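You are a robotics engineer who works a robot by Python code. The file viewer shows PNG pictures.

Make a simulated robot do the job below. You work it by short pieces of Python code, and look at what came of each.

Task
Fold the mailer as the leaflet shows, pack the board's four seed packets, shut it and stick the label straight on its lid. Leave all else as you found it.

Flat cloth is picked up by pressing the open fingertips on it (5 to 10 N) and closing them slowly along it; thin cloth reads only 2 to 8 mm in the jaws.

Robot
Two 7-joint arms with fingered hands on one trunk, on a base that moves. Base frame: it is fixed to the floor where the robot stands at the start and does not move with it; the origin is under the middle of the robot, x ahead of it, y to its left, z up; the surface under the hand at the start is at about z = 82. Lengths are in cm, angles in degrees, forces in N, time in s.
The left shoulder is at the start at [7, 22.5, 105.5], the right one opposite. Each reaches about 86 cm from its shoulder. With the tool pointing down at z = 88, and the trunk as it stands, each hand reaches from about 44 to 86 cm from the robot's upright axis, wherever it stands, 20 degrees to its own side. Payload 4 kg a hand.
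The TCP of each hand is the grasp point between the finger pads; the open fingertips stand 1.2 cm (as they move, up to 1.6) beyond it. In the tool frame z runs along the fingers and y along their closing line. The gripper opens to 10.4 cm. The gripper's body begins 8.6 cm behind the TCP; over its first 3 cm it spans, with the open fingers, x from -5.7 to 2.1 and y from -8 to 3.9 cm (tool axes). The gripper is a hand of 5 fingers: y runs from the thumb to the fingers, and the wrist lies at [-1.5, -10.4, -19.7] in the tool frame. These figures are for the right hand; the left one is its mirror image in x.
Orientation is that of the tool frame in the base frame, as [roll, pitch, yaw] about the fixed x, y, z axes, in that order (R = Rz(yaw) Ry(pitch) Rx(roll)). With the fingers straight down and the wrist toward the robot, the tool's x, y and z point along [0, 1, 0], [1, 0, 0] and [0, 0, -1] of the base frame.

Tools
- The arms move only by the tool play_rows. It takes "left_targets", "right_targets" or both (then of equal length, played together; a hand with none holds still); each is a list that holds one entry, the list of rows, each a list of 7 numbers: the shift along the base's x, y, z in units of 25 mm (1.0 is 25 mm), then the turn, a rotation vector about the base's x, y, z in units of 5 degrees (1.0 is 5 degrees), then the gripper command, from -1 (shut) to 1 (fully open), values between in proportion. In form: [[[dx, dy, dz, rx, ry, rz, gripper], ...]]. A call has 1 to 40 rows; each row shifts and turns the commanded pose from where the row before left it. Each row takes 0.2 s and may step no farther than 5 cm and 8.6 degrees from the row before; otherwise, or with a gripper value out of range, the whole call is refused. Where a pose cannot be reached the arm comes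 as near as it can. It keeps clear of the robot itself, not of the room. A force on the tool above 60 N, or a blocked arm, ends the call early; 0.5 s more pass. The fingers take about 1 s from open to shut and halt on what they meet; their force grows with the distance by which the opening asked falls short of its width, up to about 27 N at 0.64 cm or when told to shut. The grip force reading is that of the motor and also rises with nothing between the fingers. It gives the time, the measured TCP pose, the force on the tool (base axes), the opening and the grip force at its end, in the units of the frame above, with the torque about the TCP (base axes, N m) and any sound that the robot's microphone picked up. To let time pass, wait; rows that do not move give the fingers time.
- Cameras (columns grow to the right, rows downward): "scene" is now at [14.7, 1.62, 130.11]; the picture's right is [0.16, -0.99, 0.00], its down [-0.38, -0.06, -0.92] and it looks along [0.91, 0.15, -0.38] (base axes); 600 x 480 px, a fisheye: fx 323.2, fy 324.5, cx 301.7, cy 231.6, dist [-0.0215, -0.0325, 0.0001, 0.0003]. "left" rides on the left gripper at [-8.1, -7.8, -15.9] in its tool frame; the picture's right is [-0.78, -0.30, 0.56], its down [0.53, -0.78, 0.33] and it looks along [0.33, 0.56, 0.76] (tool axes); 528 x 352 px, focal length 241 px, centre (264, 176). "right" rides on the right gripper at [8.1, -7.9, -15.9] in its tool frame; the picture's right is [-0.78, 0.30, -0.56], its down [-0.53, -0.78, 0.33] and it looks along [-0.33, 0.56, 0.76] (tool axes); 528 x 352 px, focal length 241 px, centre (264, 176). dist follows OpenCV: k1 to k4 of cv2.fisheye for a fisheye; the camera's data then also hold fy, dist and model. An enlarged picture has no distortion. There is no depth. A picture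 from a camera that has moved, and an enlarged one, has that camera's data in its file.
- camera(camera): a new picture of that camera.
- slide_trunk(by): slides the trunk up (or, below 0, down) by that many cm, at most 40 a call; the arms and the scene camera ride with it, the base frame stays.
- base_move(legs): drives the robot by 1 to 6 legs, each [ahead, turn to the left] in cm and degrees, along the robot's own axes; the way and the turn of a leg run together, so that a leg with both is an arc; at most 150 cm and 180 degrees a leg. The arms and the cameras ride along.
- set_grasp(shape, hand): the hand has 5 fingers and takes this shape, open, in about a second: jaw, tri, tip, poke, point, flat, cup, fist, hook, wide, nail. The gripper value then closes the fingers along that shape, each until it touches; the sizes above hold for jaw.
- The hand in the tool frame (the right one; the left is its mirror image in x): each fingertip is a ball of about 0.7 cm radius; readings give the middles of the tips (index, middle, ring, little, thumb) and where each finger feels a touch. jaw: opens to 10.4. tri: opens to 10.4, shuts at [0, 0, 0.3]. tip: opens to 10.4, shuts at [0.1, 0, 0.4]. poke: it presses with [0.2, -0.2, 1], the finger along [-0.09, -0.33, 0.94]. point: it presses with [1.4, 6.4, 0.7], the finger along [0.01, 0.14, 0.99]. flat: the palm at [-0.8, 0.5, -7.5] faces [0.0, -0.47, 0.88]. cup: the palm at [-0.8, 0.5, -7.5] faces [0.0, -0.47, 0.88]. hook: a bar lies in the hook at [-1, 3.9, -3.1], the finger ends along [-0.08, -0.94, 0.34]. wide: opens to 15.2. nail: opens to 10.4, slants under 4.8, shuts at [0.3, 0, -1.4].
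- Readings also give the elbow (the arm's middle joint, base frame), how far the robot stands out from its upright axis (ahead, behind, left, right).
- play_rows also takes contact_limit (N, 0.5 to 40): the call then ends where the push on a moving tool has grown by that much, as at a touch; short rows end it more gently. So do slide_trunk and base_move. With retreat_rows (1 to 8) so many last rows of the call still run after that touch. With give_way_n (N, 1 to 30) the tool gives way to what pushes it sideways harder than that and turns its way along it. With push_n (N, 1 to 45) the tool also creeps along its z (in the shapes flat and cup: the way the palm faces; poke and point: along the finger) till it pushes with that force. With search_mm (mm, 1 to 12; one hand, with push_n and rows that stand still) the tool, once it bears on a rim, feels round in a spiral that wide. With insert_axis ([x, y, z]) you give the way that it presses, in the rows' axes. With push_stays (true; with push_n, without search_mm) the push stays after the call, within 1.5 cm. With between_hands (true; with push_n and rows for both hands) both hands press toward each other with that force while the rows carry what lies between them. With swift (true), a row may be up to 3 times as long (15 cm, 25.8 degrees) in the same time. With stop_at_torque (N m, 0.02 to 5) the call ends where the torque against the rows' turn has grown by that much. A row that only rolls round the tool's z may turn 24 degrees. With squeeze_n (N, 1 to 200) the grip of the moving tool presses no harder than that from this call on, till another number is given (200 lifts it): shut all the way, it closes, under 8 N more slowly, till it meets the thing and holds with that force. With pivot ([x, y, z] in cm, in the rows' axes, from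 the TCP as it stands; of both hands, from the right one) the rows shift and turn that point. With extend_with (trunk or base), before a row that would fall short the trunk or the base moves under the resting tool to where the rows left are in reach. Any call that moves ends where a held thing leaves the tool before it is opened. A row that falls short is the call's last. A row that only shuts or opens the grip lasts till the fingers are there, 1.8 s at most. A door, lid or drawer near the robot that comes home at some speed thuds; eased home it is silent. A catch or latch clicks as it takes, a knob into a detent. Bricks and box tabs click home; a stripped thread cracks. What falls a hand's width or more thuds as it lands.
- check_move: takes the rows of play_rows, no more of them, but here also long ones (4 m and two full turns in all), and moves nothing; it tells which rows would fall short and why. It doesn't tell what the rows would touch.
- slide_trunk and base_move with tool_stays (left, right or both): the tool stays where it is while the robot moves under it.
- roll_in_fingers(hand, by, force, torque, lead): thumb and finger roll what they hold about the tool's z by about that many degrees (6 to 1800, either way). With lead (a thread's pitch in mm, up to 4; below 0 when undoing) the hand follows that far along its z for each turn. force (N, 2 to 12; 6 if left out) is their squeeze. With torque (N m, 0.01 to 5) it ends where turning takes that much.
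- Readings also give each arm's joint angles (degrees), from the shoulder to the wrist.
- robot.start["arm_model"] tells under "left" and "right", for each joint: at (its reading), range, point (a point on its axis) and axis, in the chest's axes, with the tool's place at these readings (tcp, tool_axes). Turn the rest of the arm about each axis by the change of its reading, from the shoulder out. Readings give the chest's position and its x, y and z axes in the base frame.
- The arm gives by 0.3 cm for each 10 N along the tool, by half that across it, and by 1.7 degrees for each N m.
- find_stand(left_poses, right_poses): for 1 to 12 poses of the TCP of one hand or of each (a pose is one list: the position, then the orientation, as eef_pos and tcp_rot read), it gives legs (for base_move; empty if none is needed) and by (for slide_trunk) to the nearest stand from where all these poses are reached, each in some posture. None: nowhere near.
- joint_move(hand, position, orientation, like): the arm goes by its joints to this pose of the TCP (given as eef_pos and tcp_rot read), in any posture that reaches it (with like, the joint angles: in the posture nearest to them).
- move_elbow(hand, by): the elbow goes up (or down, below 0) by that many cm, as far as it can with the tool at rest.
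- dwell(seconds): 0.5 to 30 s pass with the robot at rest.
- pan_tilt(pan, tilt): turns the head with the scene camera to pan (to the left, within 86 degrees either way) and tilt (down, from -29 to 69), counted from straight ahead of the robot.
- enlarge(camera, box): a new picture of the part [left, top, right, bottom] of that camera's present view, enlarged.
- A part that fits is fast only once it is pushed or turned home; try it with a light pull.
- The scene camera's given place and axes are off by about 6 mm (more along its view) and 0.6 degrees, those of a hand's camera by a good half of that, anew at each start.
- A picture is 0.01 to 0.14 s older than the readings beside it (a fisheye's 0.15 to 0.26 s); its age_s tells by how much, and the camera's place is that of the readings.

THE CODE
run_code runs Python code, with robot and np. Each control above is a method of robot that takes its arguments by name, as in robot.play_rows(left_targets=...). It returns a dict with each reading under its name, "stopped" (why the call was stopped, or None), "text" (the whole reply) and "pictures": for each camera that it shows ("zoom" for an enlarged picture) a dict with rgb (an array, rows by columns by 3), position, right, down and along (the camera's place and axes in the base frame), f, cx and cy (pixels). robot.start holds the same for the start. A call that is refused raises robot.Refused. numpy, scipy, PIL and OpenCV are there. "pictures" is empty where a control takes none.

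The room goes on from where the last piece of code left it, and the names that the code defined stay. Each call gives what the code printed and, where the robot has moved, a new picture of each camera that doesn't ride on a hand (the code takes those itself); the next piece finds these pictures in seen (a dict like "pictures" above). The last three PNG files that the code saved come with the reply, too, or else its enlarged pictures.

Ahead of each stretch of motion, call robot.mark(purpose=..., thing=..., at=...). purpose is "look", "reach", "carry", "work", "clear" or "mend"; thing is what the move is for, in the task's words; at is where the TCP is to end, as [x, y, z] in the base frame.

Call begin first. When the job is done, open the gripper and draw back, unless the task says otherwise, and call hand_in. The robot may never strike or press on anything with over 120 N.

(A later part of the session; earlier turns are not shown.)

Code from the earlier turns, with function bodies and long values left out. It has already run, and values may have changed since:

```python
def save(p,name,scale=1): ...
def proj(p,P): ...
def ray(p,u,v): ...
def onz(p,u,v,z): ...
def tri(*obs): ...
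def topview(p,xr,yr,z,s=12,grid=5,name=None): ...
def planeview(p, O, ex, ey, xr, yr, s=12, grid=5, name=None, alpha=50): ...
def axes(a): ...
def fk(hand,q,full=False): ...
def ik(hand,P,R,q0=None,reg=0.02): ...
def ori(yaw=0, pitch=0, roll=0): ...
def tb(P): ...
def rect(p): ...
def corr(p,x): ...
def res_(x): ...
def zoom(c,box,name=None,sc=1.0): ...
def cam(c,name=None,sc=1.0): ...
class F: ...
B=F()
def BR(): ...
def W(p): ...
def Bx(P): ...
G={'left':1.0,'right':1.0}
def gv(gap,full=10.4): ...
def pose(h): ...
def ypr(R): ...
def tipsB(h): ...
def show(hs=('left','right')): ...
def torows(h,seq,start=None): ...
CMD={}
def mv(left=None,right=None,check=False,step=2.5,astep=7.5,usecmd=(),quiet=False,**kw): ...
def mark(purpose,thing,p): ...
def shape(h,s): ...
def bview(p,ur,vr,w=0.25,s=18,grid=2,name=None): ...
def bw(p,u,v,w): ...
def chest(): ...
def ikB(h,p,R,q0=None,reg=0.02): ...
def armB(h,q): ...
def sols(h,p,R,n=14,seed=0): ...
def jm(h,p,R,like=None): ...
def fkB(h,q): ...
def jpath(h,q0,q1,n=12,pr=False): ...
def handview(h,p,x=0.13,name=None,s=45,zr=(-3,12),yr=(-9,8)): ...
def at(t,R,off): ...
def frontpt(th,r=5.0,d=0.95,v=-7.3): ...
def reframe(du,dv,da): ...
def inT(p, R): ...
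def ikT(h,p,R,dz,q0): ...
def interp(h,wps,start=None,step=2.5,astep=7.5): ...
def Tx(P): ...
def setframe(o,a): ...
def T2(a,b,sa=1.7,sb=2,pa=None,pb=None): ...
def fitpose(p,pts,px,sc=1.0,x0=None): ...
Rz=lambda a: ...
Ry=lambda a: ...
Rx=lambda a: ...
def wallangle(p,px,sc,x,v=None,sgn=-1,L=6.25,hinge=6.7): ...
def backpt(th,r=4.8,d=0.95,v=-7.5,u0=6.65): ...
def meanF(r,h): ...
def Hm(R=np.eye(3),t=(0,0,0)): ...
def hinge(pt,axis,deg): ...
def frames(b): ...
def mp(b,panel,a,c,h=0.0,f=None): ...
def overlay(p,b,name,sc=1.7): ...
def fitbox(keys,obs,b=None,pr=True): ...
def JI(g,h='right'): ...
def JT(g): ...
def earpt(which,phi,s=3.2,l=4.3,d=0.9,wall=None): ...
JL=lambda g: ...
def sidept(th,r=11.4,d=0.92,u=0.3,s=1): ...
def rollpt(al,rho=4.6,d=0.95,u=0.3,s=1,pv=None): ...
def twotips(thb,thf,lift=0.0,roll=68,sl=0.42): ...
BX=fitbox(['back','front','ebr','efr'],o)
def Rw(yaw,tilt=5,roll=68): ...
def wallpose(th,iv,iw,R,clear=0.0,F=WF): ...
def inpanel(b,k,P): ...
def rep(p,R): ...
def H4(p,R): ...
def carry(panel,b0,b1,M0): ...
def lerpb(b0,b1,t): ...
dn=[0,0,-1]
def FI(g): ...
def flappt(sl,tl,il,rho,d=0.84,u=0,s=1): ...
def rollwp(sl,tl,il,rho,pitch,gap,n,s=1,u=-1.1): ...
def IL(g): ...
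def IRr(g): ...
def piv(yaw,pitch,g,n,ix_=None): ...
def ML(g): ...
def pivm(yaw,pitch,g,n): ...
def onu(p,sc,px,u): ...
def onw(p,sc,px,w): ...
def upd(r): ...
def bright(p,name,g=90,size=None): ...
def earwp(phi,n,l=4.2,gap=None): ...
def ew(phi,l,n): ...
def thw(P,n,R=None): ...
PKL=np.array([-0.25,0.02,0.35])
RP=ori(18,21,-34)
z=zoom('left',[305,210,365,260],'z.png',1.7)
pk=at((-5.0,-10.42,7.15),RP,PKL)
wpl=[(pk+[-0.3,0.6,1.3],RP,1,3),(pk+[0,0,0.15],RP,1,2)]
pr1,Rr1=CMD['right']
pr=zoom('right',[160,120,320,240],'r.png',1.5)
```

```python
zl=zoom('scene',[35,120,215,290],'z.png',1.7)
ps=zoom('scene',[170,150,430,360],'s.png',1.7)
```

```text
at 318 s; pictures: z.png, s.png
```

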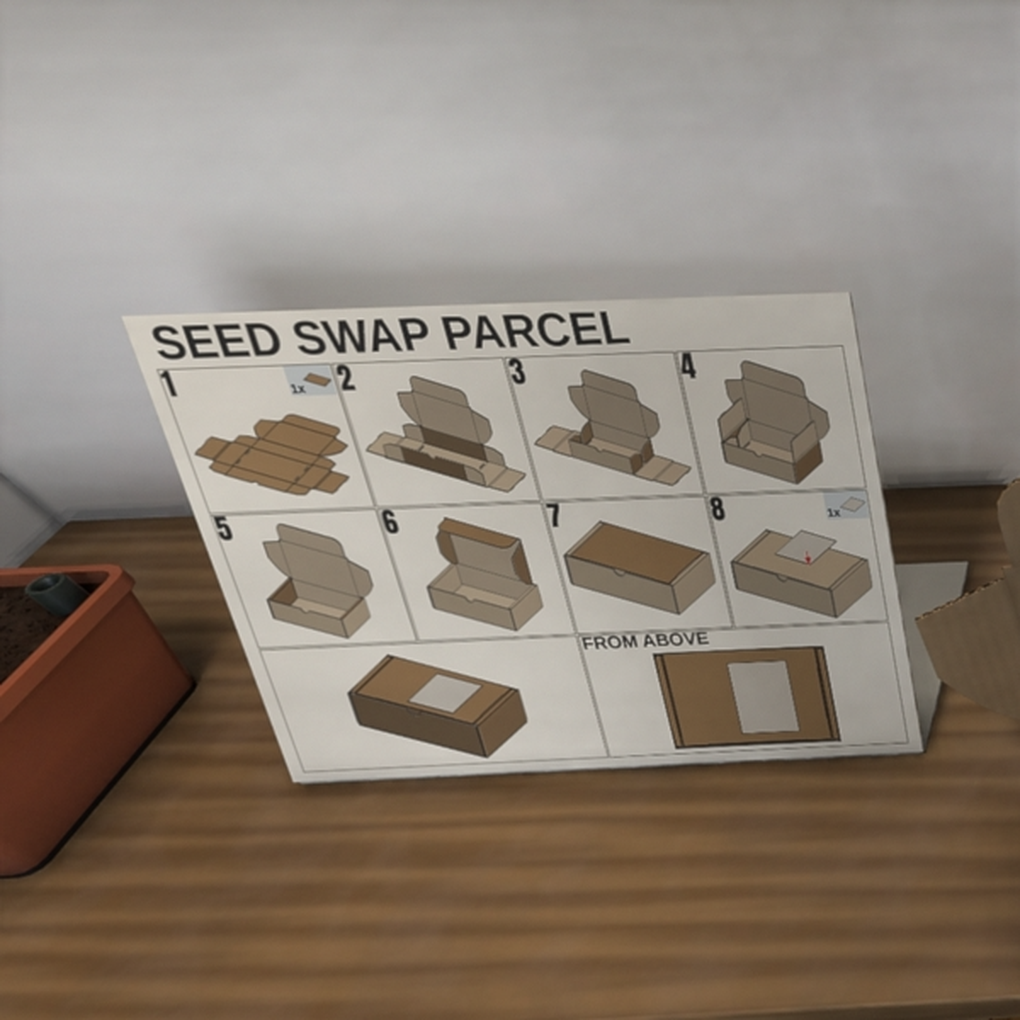

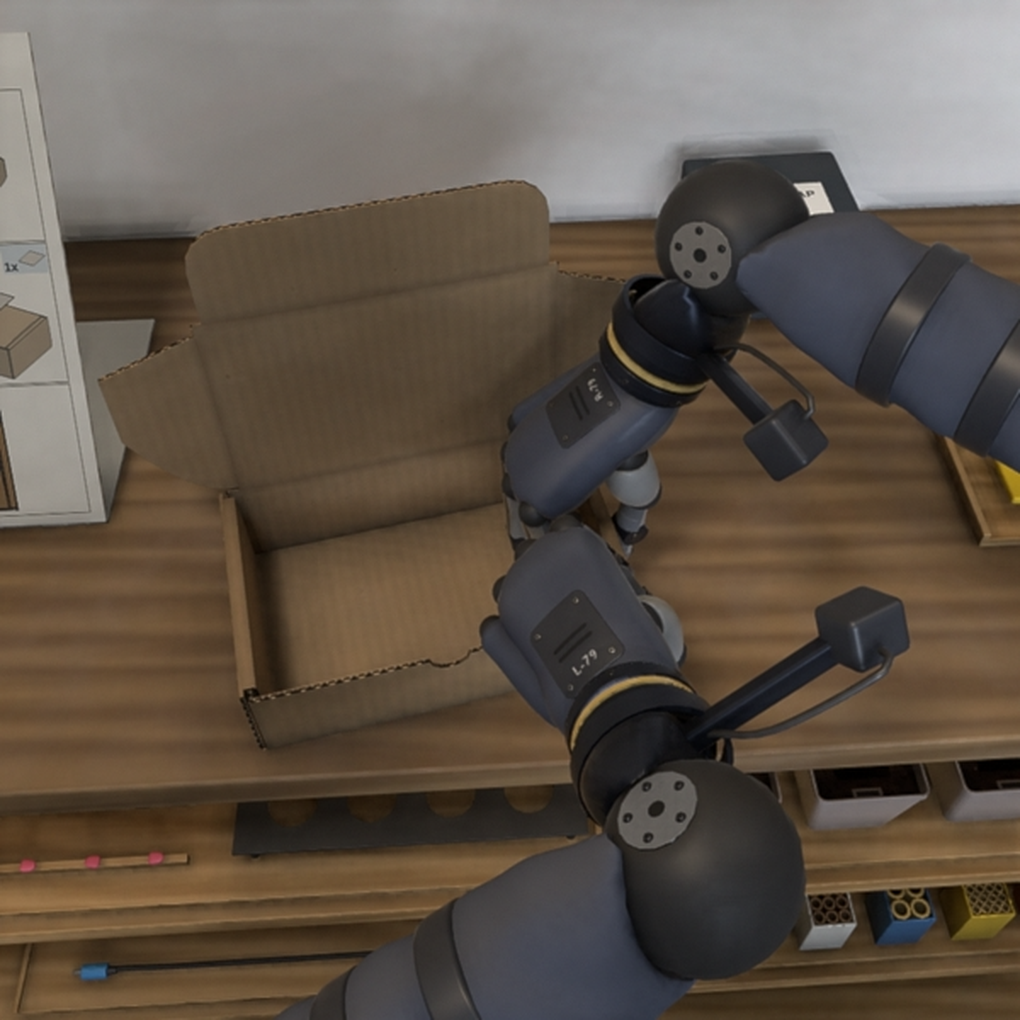

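```python
br=onz(zl,923/1.7,752/1.7,82.2); bl=onz(zl,294/1.7,782/1.7,82.2); e=(bl-br)/np.linalg.norm(bl-br)
d=ray(zl,849/1.7,292/1.7); t=((br-zl['position'])@e)/(d@e); tr_=zl['position']+t*d
d=ray(zl,122/1.7,316/1.7); t=((bl-zl['position'])@e)/(d@e); tl_=zl['position']+t*d
LEAF=np.array([br,tr_,tl_,bl]); print(np.round(Bx(LEAF),1))
print('table edge',np.round(Bx(onz(ps,20/1.7,797/1.7,82)),1),np.round(Bx(onz(ps,1000/1.7,736/1.7,82)),1), 'base',np.round(Bx([9.11,41.31,82]),1),B.a)
print('board corner',np.round(Bx(onz(ps,982/1.7,546/1.7,82)),1))
BX.update(sr=90,tr=90,ir=90,efr=90,ebr=90)
obs=[(ps,1.7,'back',(13,10.45),(227,493)),(ps,1.7,'dl',(23.35,15),(99,380)),(ps,1.7,'floor',(6.56,10.0,0.14),(257,553)),(ps,1.7,'front',(-13,10.45),(250,700)),(ps,1.7,'front',(-6.7,10.45,-0.14),(268,748)),(ps,1.7,'lid',(25.65,-9.6),(556,263)),(ps,1.7,'lid',(25.65,9.6),(191,326)),
(pr,1.5,'sr',(-6.8,-10.8),(154,305)),(pr,1.5,'sr',(-6.8,-17.05),(238,252))]
b=fitbox(['u','v','yaw','front','back'],obs); BX.update(b)
overlay(ps,BX,'s.png',1.7)
```

```text
[[11.5 18.9  0.2]
 [26.1 16.1 26.2]
 [34.3 57.2 26.2]
 [19.6 60.1  0.2]]
table edge [-6.  23.7  0. ] [-16.1 -29.3   0. ] base [-50.2   6.9   0. ] -7.22974314201716
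board corner [ -4.3 -35.    0. ]
{'u': 0.05, 'v': -0.14, 'yaw': 0.22, 'front': 87.03, 'back': 87.63} res cm [0.19 0.06 0.18 0.05 0.24 0.04 0.21 0.11 0.13]
at 318 s; pictures: s.png
```

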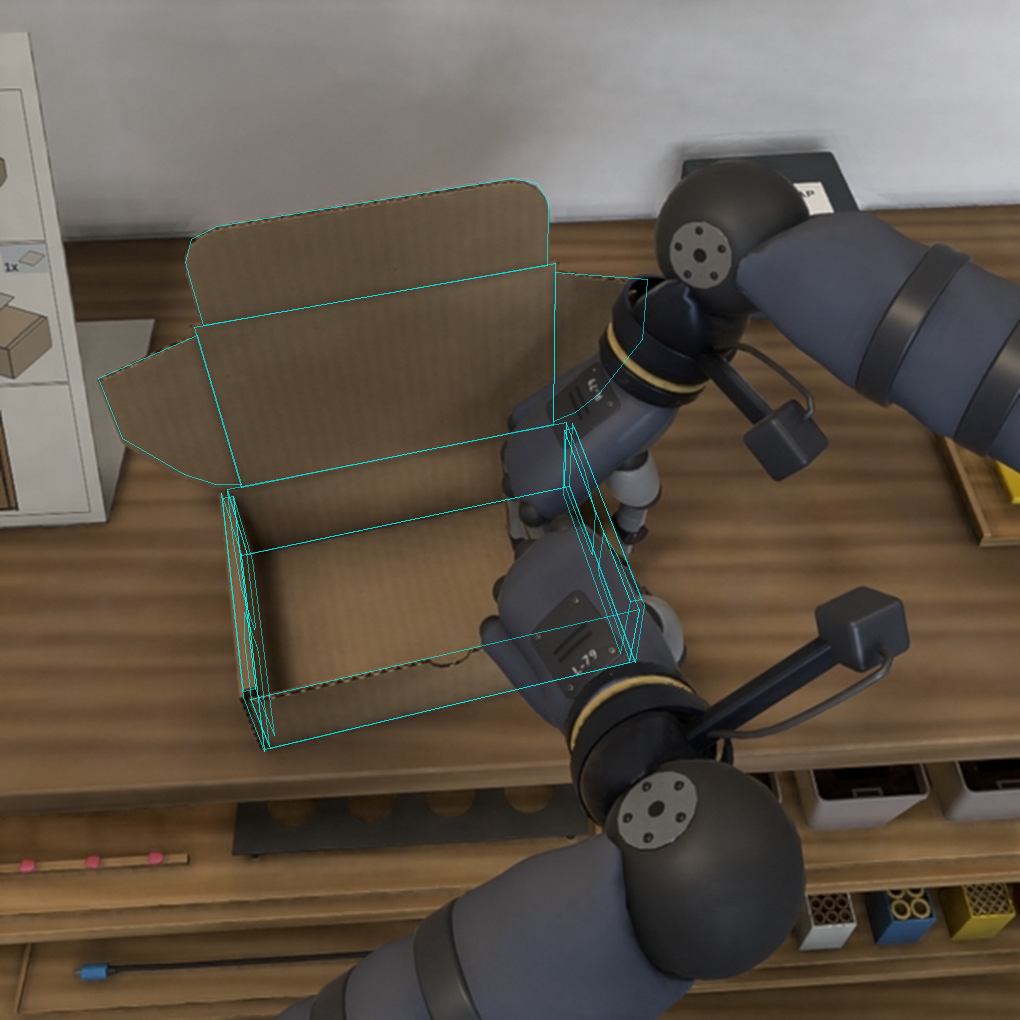

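```python
def dustpt(n,phi,s=6.0,d=4.5,off=0.88,b=None):
    b=dict(BX if b is None else b); b['d'+n]=phi
    return mp(b,'d'+n,13+s,(9.6+d)*(1 if n=='l' else -1),-off)
pr0,Rr0=pose('right'); pr1,Rr1=CMD['right']; print(pr0,pr1,ypr(Rr1))
dyaw=-6; sh=np.array([0.8,-3.0,0])
Rr2=Rz(dyaw)@Rr1 if Rz(90)[0,0]<0.01 else None
pr2=np.r_[pr0[:2]+sh[:2],pr0[2]+0.1]
bp=dict(BX); c=Rz(dyaw)@(np.array([BX['u'],BX['v'],0])-np.r_[pr0[:2],0])+np.r_[pr2[:2],0]; bp.update(u=c[0],v=c[1],yaw=BX['yaw']+dyaw)
print({k:round(bp[k],2) for k in('u','v','yaw')})
R0=ori(dyaw,-3,-50)
tS=dustpt('l',-14,6.3,5.2,1.2,bp); print(tS,dustpt('l',0,b=bp))
pL,RL=pose('left')
wpl=[(pL+[-0.6,2.0,2.6],RP,1,2),((-4.5,4,12.5),ori(10,14,-40),1,4),((1.5,15.5,14),ori(0,4,-47),1,4),((8.5,16.8,13.8),R0,1,2),(at(tS+[0,1.2,0],R0,PKL),R0,1,2)]
wpr=[(pr1,Rr1,-1,2),(np.r_[pr0[:2],pr2[2]],Rr1,-1,1),(pr2,Rr2,-1,5),(pr2,Rr2,-1,1),(pr2+[0,0,-1.15],ori(ypr(Rr2)[0],-14,0),-1,3)]
def dl_wp(phi,n,b,s=6.0,d=4.5):
    k=np.clip((phi-70)/105,0,1); R=ori(b['yaw']+42*k,-3+14*k,-50)
    return (at(dustpt('l',phi,s,d,0.88,b),R,PKL),R,1,n)
stroke=[dl_wp(a,1,bp) for a in range(0,181,15)]
mv(left=wpl+stroke,right=wpr,usecmd=('right',),check=True)
```

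```text
[ -0.97258552 -10.60939904   3.59      ] [ -1.05 -10.6    3.25] [ 91. -13.   0.]
{'u': np.float64(1.94), 'v': np.float64(-3.3), 'yaw': np.float64(-5.78)}
[12.9801452  10.00728247 12.62915111] [11.40891277  9.90977381 12.39313537]
27 rows: every row is in reach
left fingertips at the last pose, as now bent (base frame): [[67.0, 28.1, 93.6], [63.7, 31.2, 95.9], [62.5, 32.4, 95.2], [61.7, 33.3, 94.6], [64.5, 30.1, 96.7]]
right fingertips at the last pose, as now bent (base frame): [[55.9, 15.6, 84.2], [57.4, 15.3, 84.1], [59.0, 14.9, 84.5], [60.6, 15.0, 85.5], [55.9, 13.5, 84.7]]
at 318 s; pictures: scene
```

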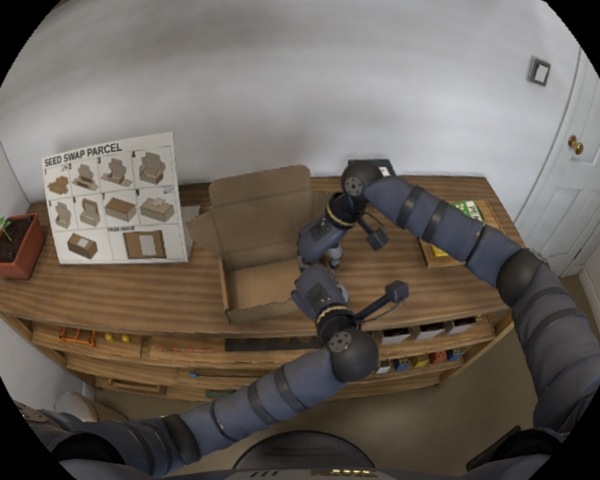

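```python
dyaw=-3; sh=np.array([0.3,-4.0,0])
Rr2=Rz(dyaw)@Rr1
pr2=np.r_[pr0[:2]+sh[:2],pr0[2]+0.1]
bp=dict(BX); c=Rz(dyaw)@(np.array([BX['u'],BX['v'],0])-np.r_[pr0[:2],0])+np.r_[pr2[:2],0]; bp.update(u=c[0],v=c[1],yaw=BX['yaw']+dyaw)
R0=ori(dyaw,-3,-50)
tS=dustpt('l',0,6.3,6.3,1.9,bp); print(tS,dustpt('l',0,b=bp))
wpl=[(pL+[-0.6,2.0,2.8],RP,1,2),((-4.5,3,12.5),ori(10,14,-40),1,4),((1.5,13,14),ori(0,4,-47),1,4),((7.0,14.6,13.6),R0,1,2),(at(tS,R0,PKL),R0,1,2)]
wpr=[(pr1,Rr1,-1,2),(np.r_[pr0[:2],pr2[2]],Rr1,-1,1),(pr2,Rr2,-1,5),(pr2,Rr2,-1,1),(pr2+[0,0,-1.2],ori(ypr(Rr2)[0],-14,0),-1,3)]
mark('reach','left dust flap of the mailer',wpl[-1][0])
mv(left=wpl,right=wpr,usecmd=('right',),squeeze_n=200)
ps=zoom('scene',[170,150,430,360],'s.png',1.7); pl=cam('left','l.png',2); pr=cam('right','r.png',2)
overlay(ps,bp,'s.png',1.7); overlay(pl,bp,'l.png',2)
```

```text
[10.77973394 11.23153536 12.65073395] [ 9.66214233  9.48367039 12.39313537]
t 322.0 stopped: None
  > right_touch: [[0.69, 0.38, 0.25], [-1.1, 0.44, 0.31], [-2.6, 0.34, 0.02], -, [0.13, -0.56, 0.09]]
  > left joints allow a turn about the tool's z of: [10.0, -160.0]
  > right joints allow a turn about the tool's z of: [140.0, -120.0]
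 left: p [11.11 11.61 11.81] ypr [ -3.6  -2.8 -48.9] F [0.2 0.  0.2] gap 0.02 gf 0.1 idx [11.29 11.24 11.76] thumb [11.18 14.29 14.99] q [ 30  56 -39 102  69 -36  55]
 right: p [ -0.55 -14.9    3.44] ypr [ 88.2 -13.5  -0.3] F [-5.1 -4.  21.7] gap 0.77 gf 27.4 idx [ -1.21 -14.26   2.97] thumb [ -0.77 -15.92   3.43] q [ 61  25 -69  78  82 -78 -57]
at 322 s; pictures: scene, r.png, s.png, l.png
```

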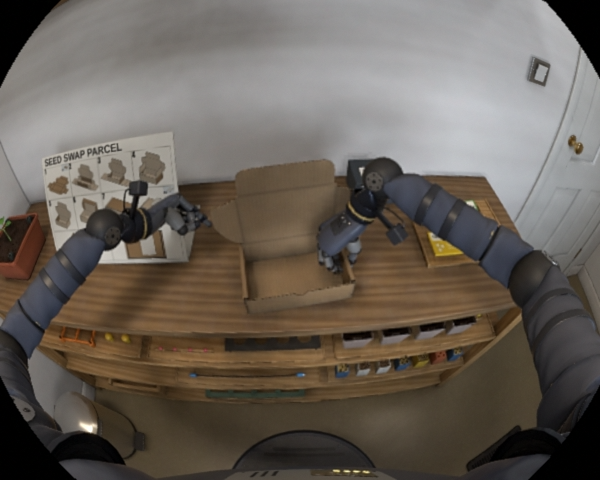

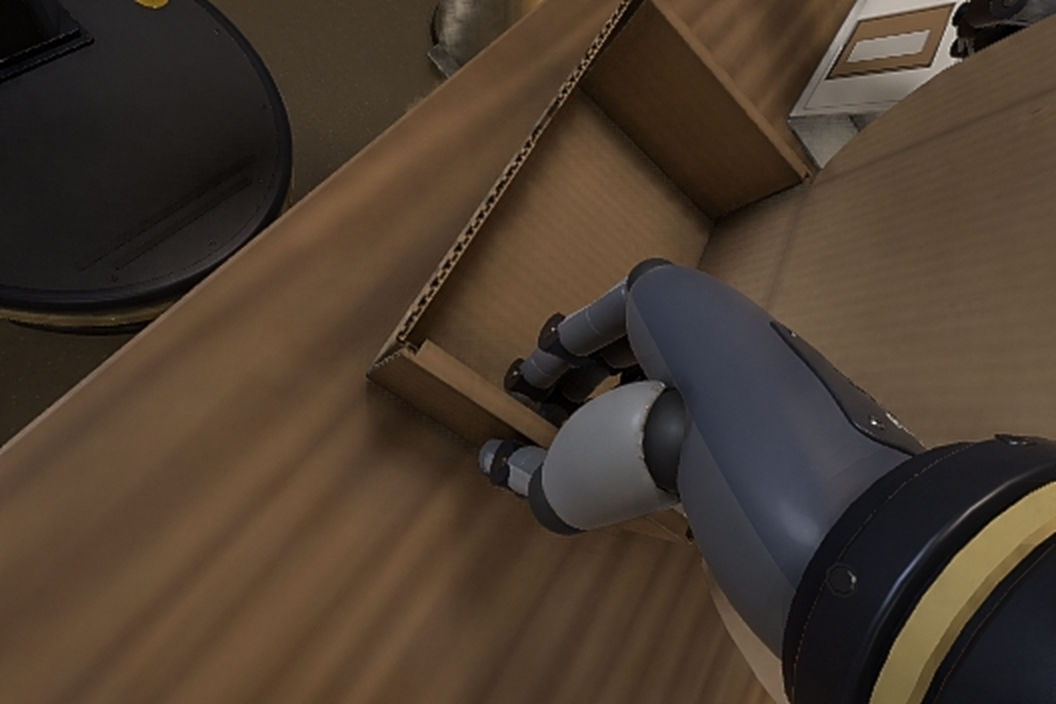

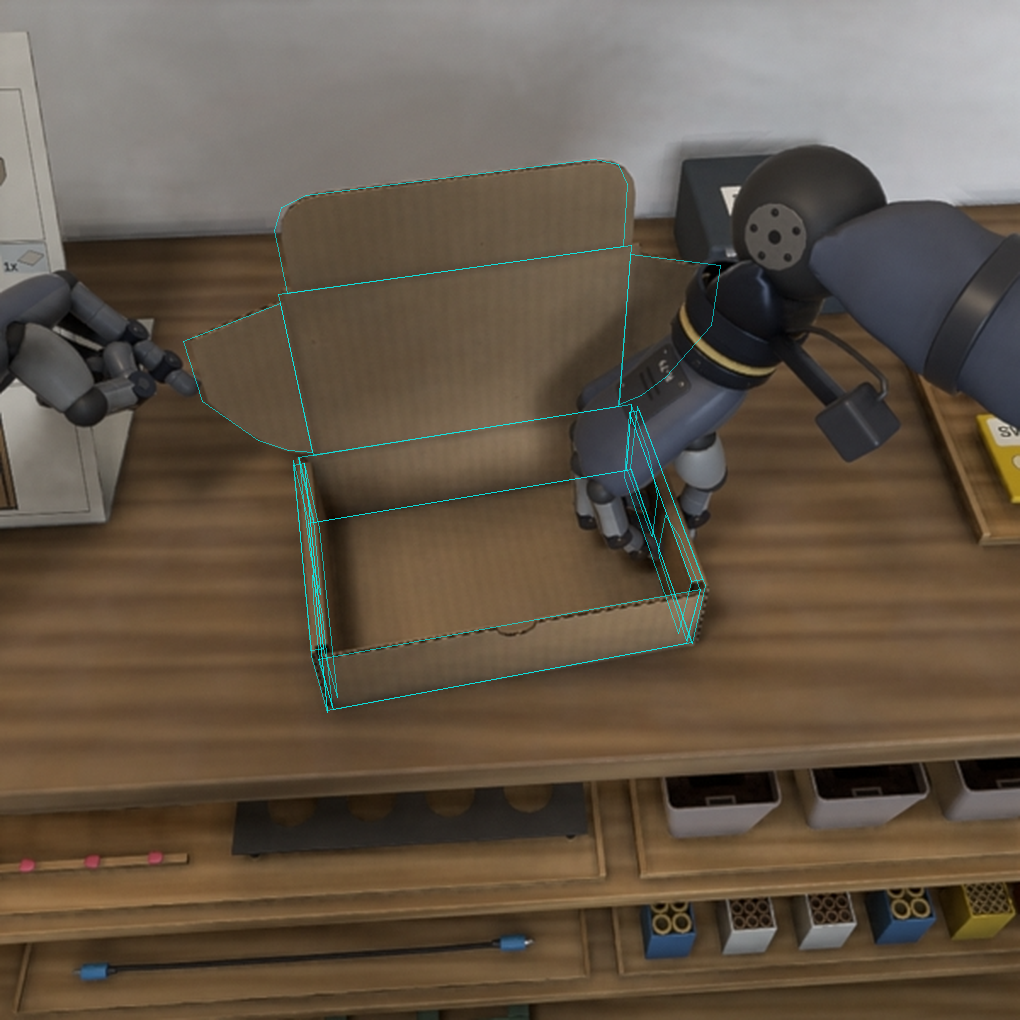

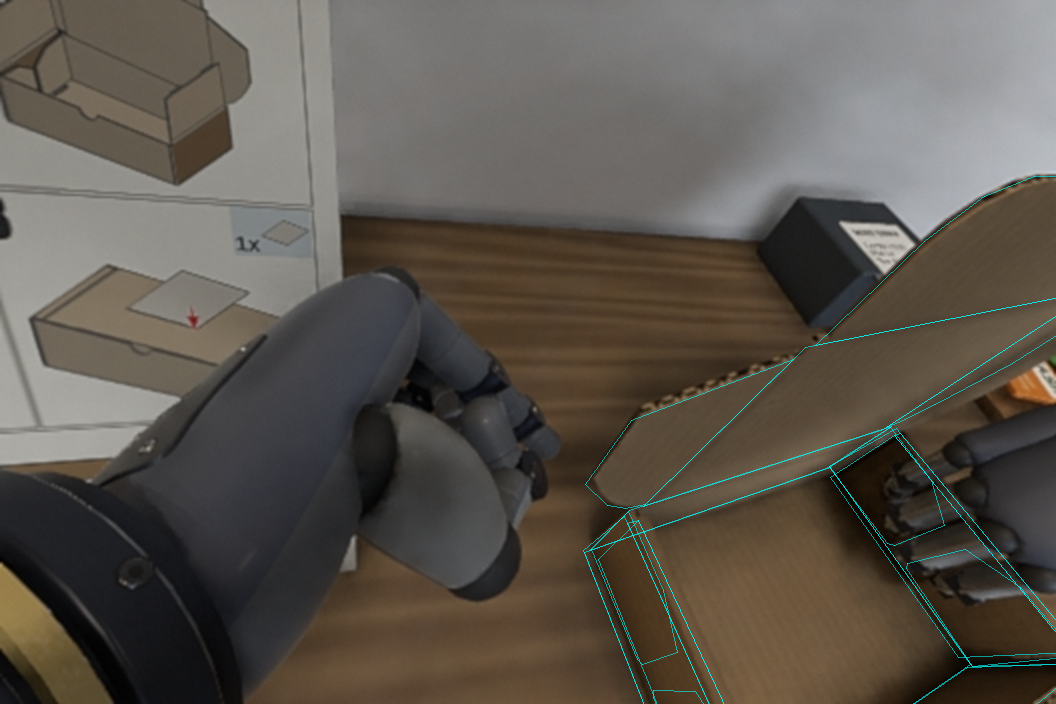

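```python
BX.update(bp); BX['v']-=0.12
reframe(BX['u'],BX['v'],BX['yaw']); BX.update(u=0,v=0,yaw=0)
R0=ori(0,-3,-50)
wpl=[(at(dustpt('l',0,6.1,4.6,1.5),R0,PKL),R0,1,2)]+[dl_wp(a,1,BX,6.0,4.5) for a in (4,16,30,45,60,75,90,105,120,135)]
mark('work','left dust flap of the mailer',wpl[-1][0])
mv(left=wpl); show(('right',))
ps=zoom('scene',[170,150,430,360],'s.png',1.7); pl=cam('left','l.png',2); pr=cam('right','r.png',2)
overlay(ps,dict(BX,dl=135),'s.png',1.7); overlay(pl,dict(BX,dl=135),'l.png',2)
```

```text
t 324.9 stopped: None
  > left_touch: [[-0.43, 0.08, 1.01], -, -, -, -]
  > right_touch: [[0.67, 0.34, 0.38], [-0.98, 0.36, 0.29], [-2.67, 0.29, 0.05], -, [0.29, -0.53, 0.11]]
  > left joints allow a turn about the tool's z of: [340.0, -60.0]
 left: p [ 3.04  7.34 12.72] ypr [ 26.2   5.6 -50.6] F [-0.3  1.6 -0.3] gap 0.02 gf 0.0 idx [ 3.16  6.96 12.72] thumb [ 1.21  9.49 15.78] q [ 14  25 -36 125 -11 -72 104]
t 324.9 stopped: None
  > left_touch: [[-0.43, 0.08, 1.01], -, -, -, -]
  > right_touch: [[0.67, 0.34, 0.38], [-0.98, 0.36, 0.29], [-2.67, 0.29, 0.05], -, [0.29, -0.53, 0.11]]
  > left joints allow a turn about the tool's z of: [340.0, -60.0]
 right: p [ -0.92 -10.61   3.43] ypr [ 91.  -13.5  -0.3] F [-4.  -3.6 19.6] gap 0.77 gf 27.2 idx [ -1.61 -10.     2.96] thumb [ -1.09 -11.64   3.42] q [ 61  25 -69  78  82 -78 -58]
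at 325 s; pictures: scene, r.png, s.png, l.png
```

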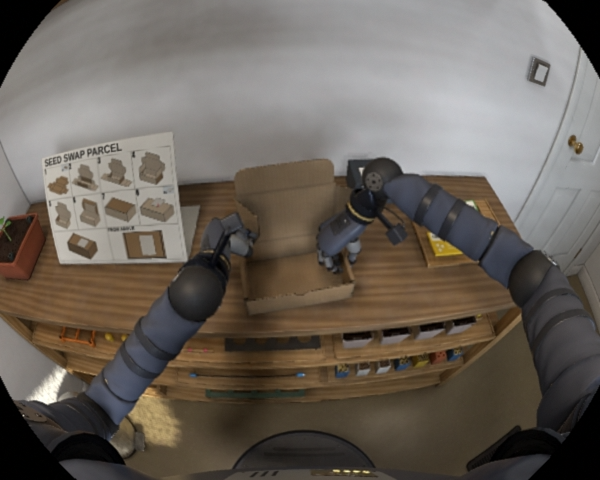

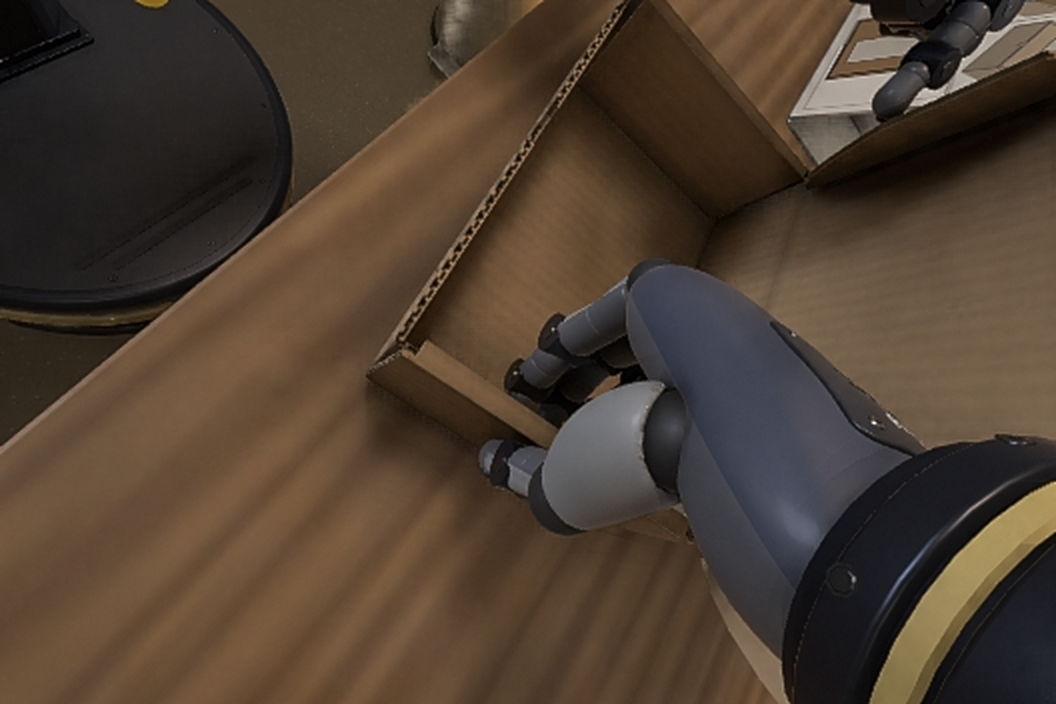

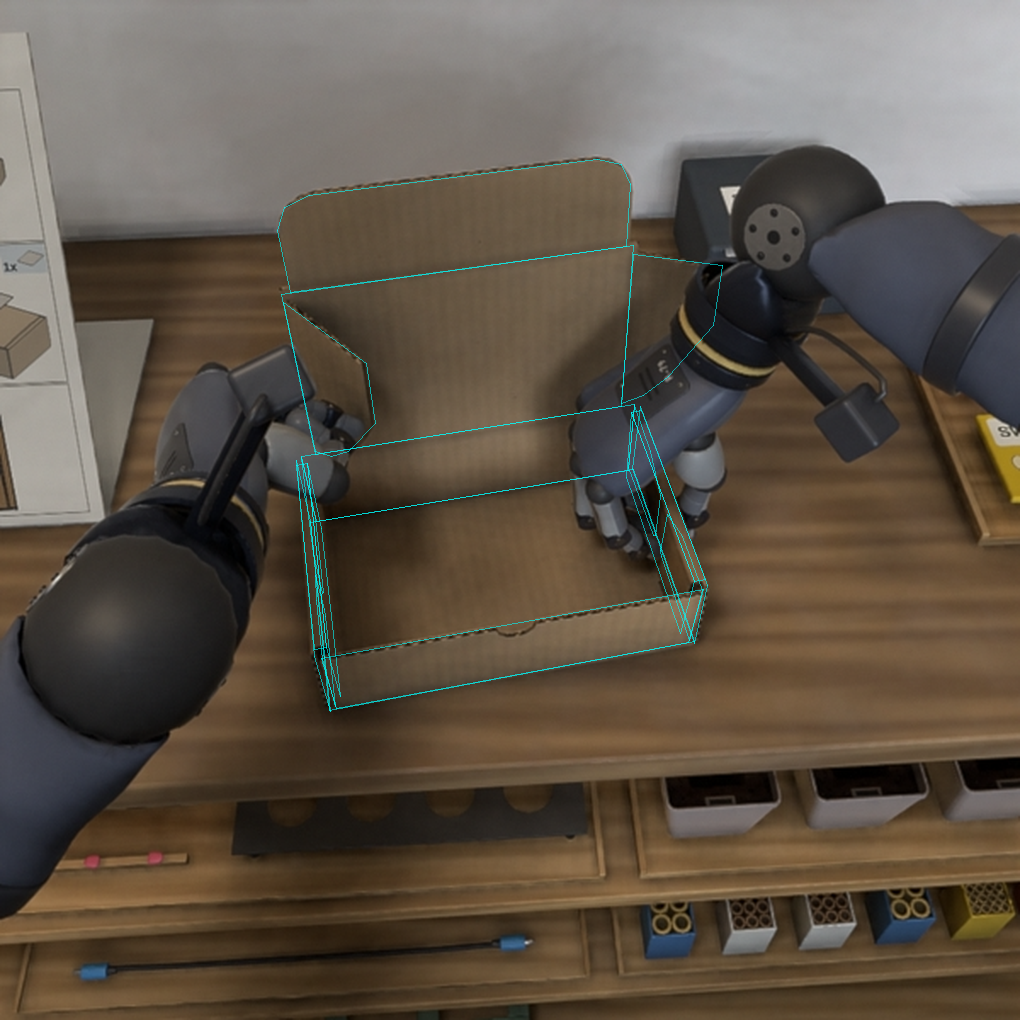

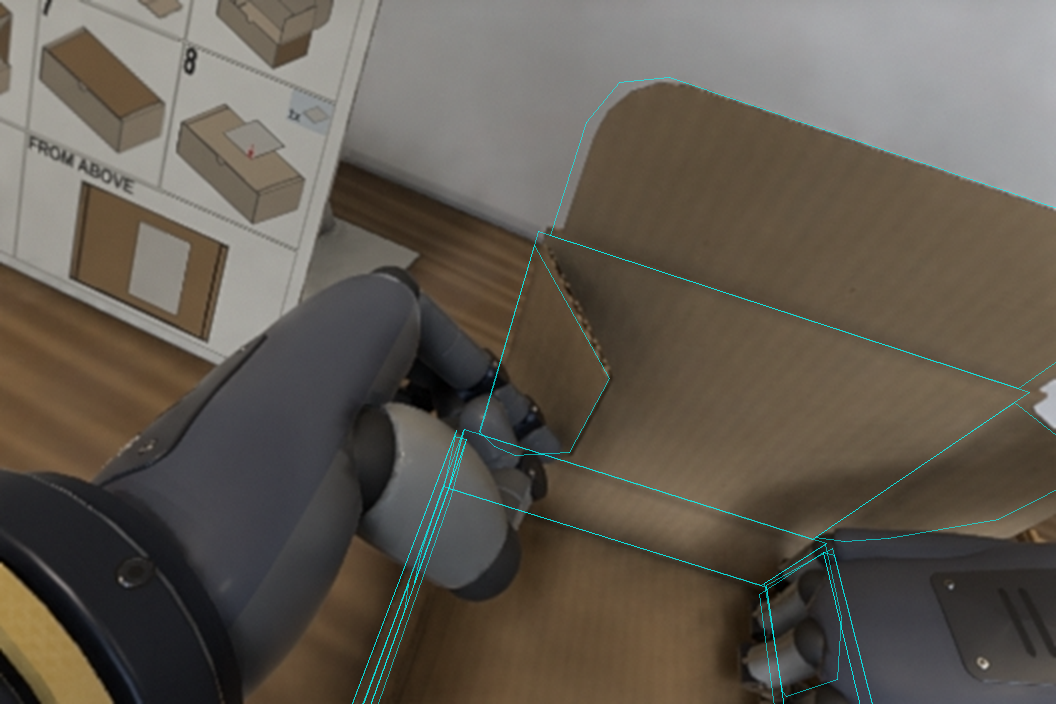

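```python
wpl=[dl_wp(a,n,BX,6.2,4.4) for a,n in ((150,1),(165,1),(177,1),(177,1),(160,1),(143,1),(126,1),(112,1),(100,1),(90,1),(80,1))]
mv(left=wpl); 
ps=zoom('scene',[170,150,430,360],'s.png',1.7); pl=cam('left','l.png',2); pr=cam('right','r.png',2)
overlay(ps,dict(BX,dl=90),'s.png',1.7); overlay(pl,dict(BX,dl=90),'l.png',2)
```

```text
t 328.0 stopped: None
  > right_touch: [[0.75, 0.34, 0.27], [-0.99, 0.4, 0.36], [-2.73, 0.31, 0.06], -, [0.17, -0.54, 0.04]]
  > left joints allow a turn about the tool's z of: [30.0, -120.0]
 left: p [ 2.96 11.59 12.54] ypr [  3.9  -1.9 -49.4] F [ 0.1  0.  -0.2] gap 0.02 gf 0.0 idx [ 3.01 11.16 12.52] thumb [ 2.61 14.29 15.69] q [ 21  52 -35 119  38 -44  83]
at 328 s; pictures: scene, r.png, s.png, l.png
```

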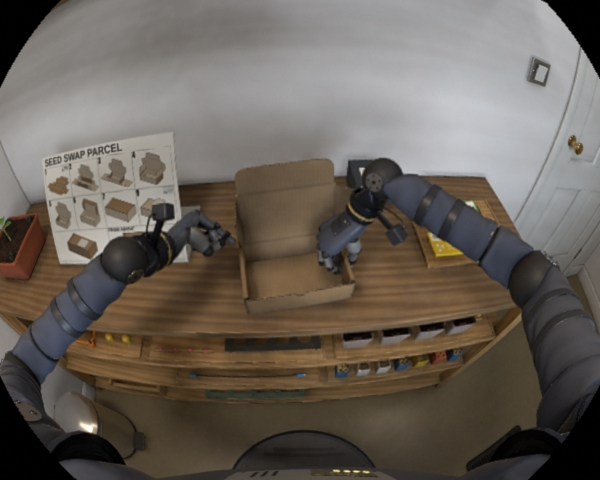

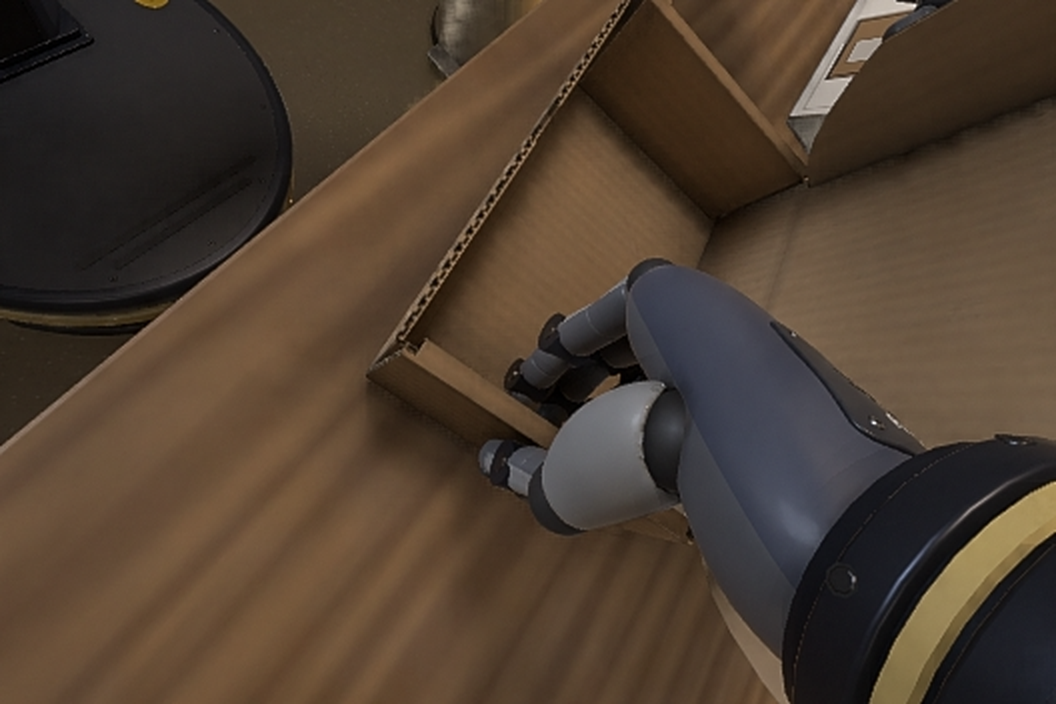

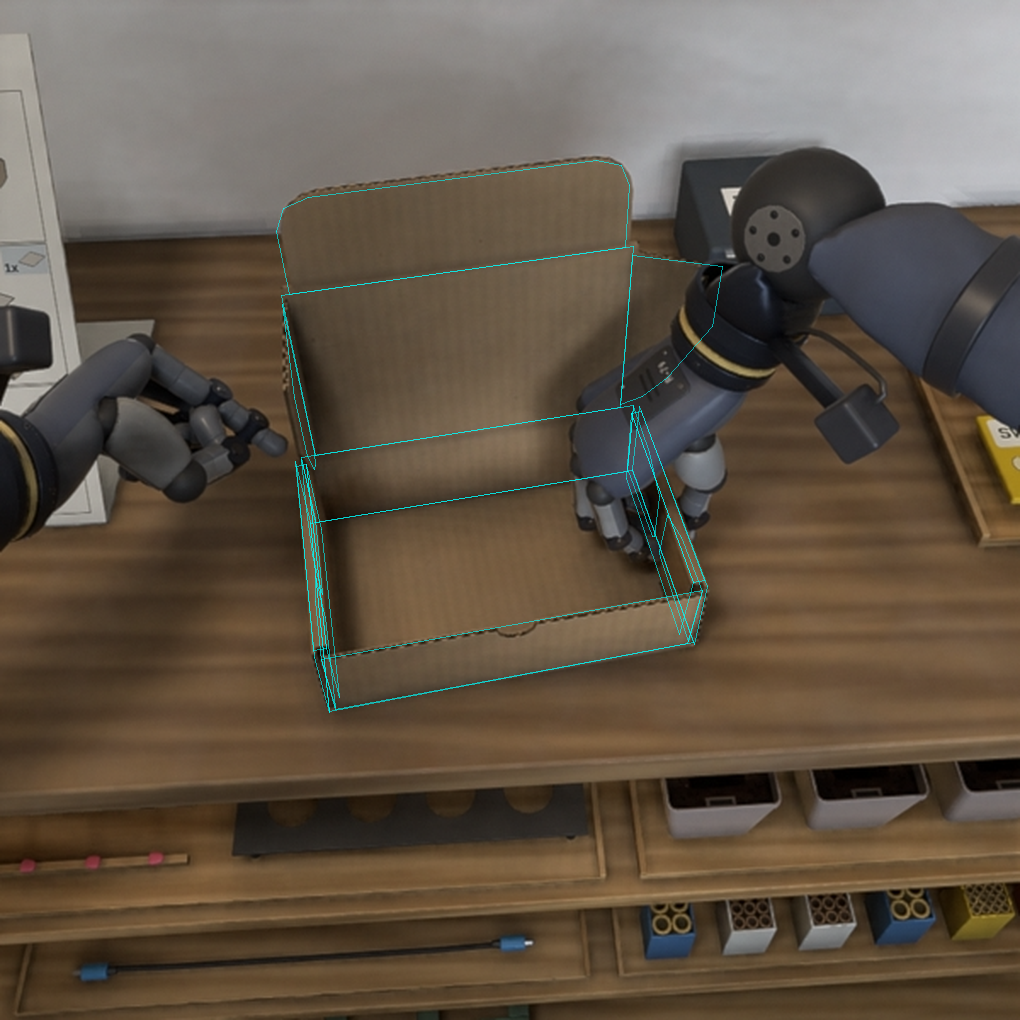

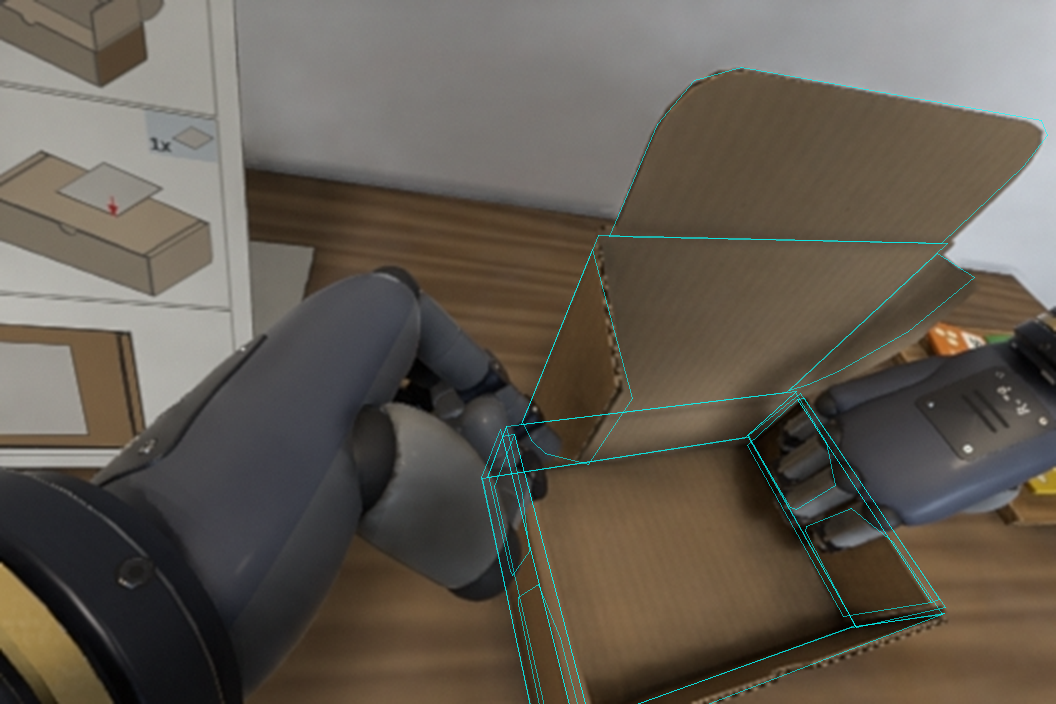

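```python
z1=zoom('left',[240,95,360,245],'z1.png',1.7); z2=zoom('scene',[222,175,282,255],'z2.png',1.7)
```

```text
at 328 s; pictures: z1.png, z2.png
```

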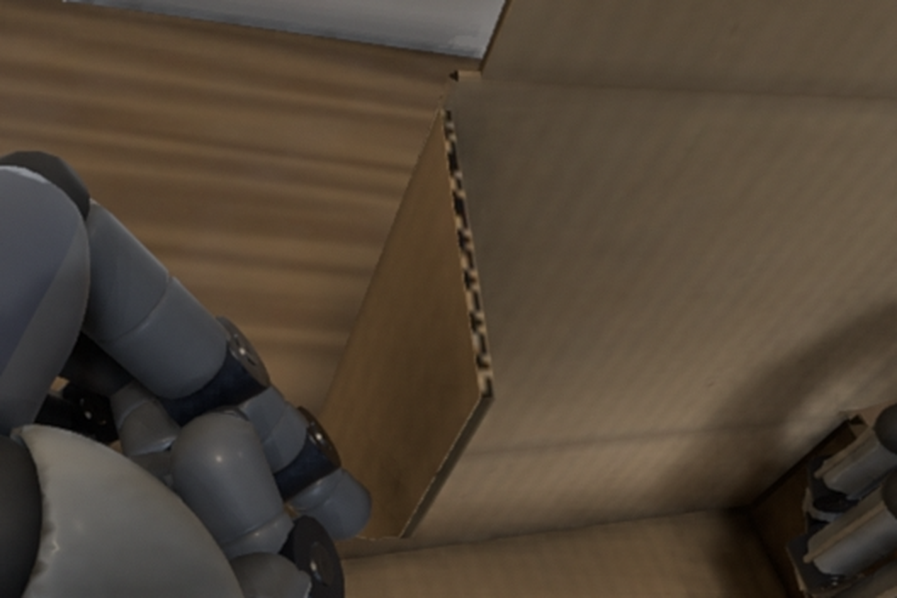

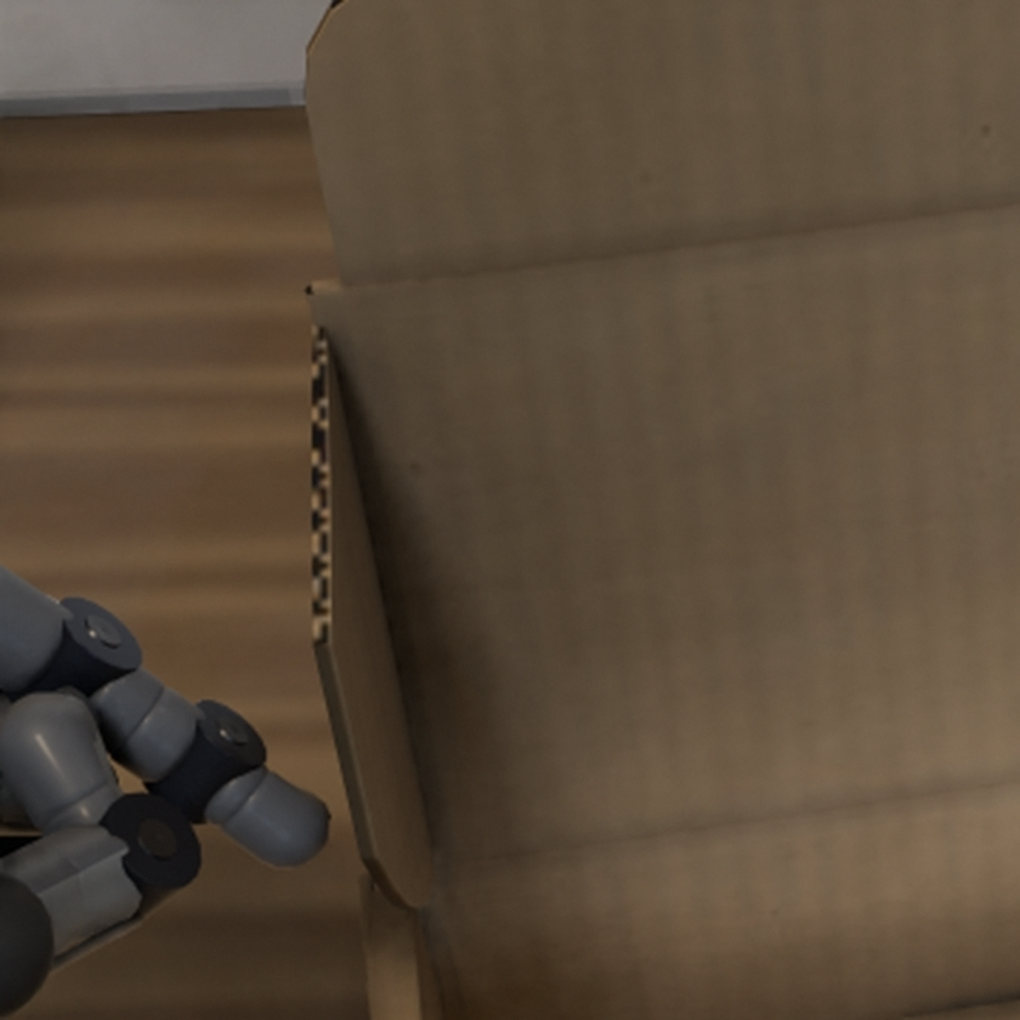

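```python
pts={}
for nm,a,c in [('lid corner',(455,74),(309,289)),('flap root',(448,110),(319,327)),('flap top tip',(487,394),(321,642)),('flap low tip',(405,537),(369,862))]:
    X,e=tri((z1,a[0]/1.7,a[1]/1.7),(z2,c[0]/1.7,c[1]/1.7)); pts[nm]=Bx(X); print(nm,np.round(Bx(X),2),np.round(e,2))
d=pts['flap top tip']-pts['flap root']; print(np.degrees(np.arctan2(-d[0],d[1])))
for nm,px in [('inner wall top',(419,912)),('outer wall top',(360,880)),('inner2',(423,1018)),('outer2',(371,1018))]:
    print(nm,np.round(Bx(onz(z2,px[0]/1.7,px[1]/1.7,88.45)),2))
```

```text
lid corner [ 7.63  9.49 19.41] [0.05 0.05]
flap root [ 7.44  9.45 18.77] [0.06 0.06]
flap top tip [ 2.37 10.02 17.16] [0. 0.]
flap low tip [ 2.01 10.01 12.5 ] [0.05 0.05]
83.58365051235535
inner wall top [5.83 9.76 6.45]
outer wall top [ 6.78 10.73  6.45]
inner2 [3.47 9.89 6.45]
outer2 [ 3.65 10.77  6.45]
at 328 s; pictures: none, as the robot has not moved
```

```python
BX.update(dl=83.6,v=-0.1,back=86.5)
pk=at((-0.6,10.3,7.2),RP,PKL)
wpl=[(at((0.2,11.6,10.3),ori(11,10,-42),PKL),ori(11,10,-42),1,2),(pk+[0,0.15,0.9],RP,1,2),(pk+[0,0,0.1],RP,1,1)]
mark('reach','left double wall of the mailer',pk)
mv(left=wpl)
pl=cam('left','l.png',2); z2=zoom('scene',[215,235,285,310],'z2.png',1.5)
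```

```text
t 329.9 stopped: None
  > right_touch: [[0.69, 0.43, 0.24], [-1.11, 0.39, 0.32], [-2.73, 0.25, 0.13], -, [0.18, -0.55, 0.04]]
  > left joints allow a turn about the tool's z of: [350.0, -70.0]
 left: p [-0.91 10.62  7.62] ypr [ 17.6  21.2 -34.1] F [-1.1 -0.1 -0.8] gap 0.02 gf 0.1 idx [-0.64 10.28  7.51] thumb [-3.06 11.57 11.05] q [  7  27 -44 126 -31 -78 100]
at 330 s; pictures: scene, l.png, z2.png
```

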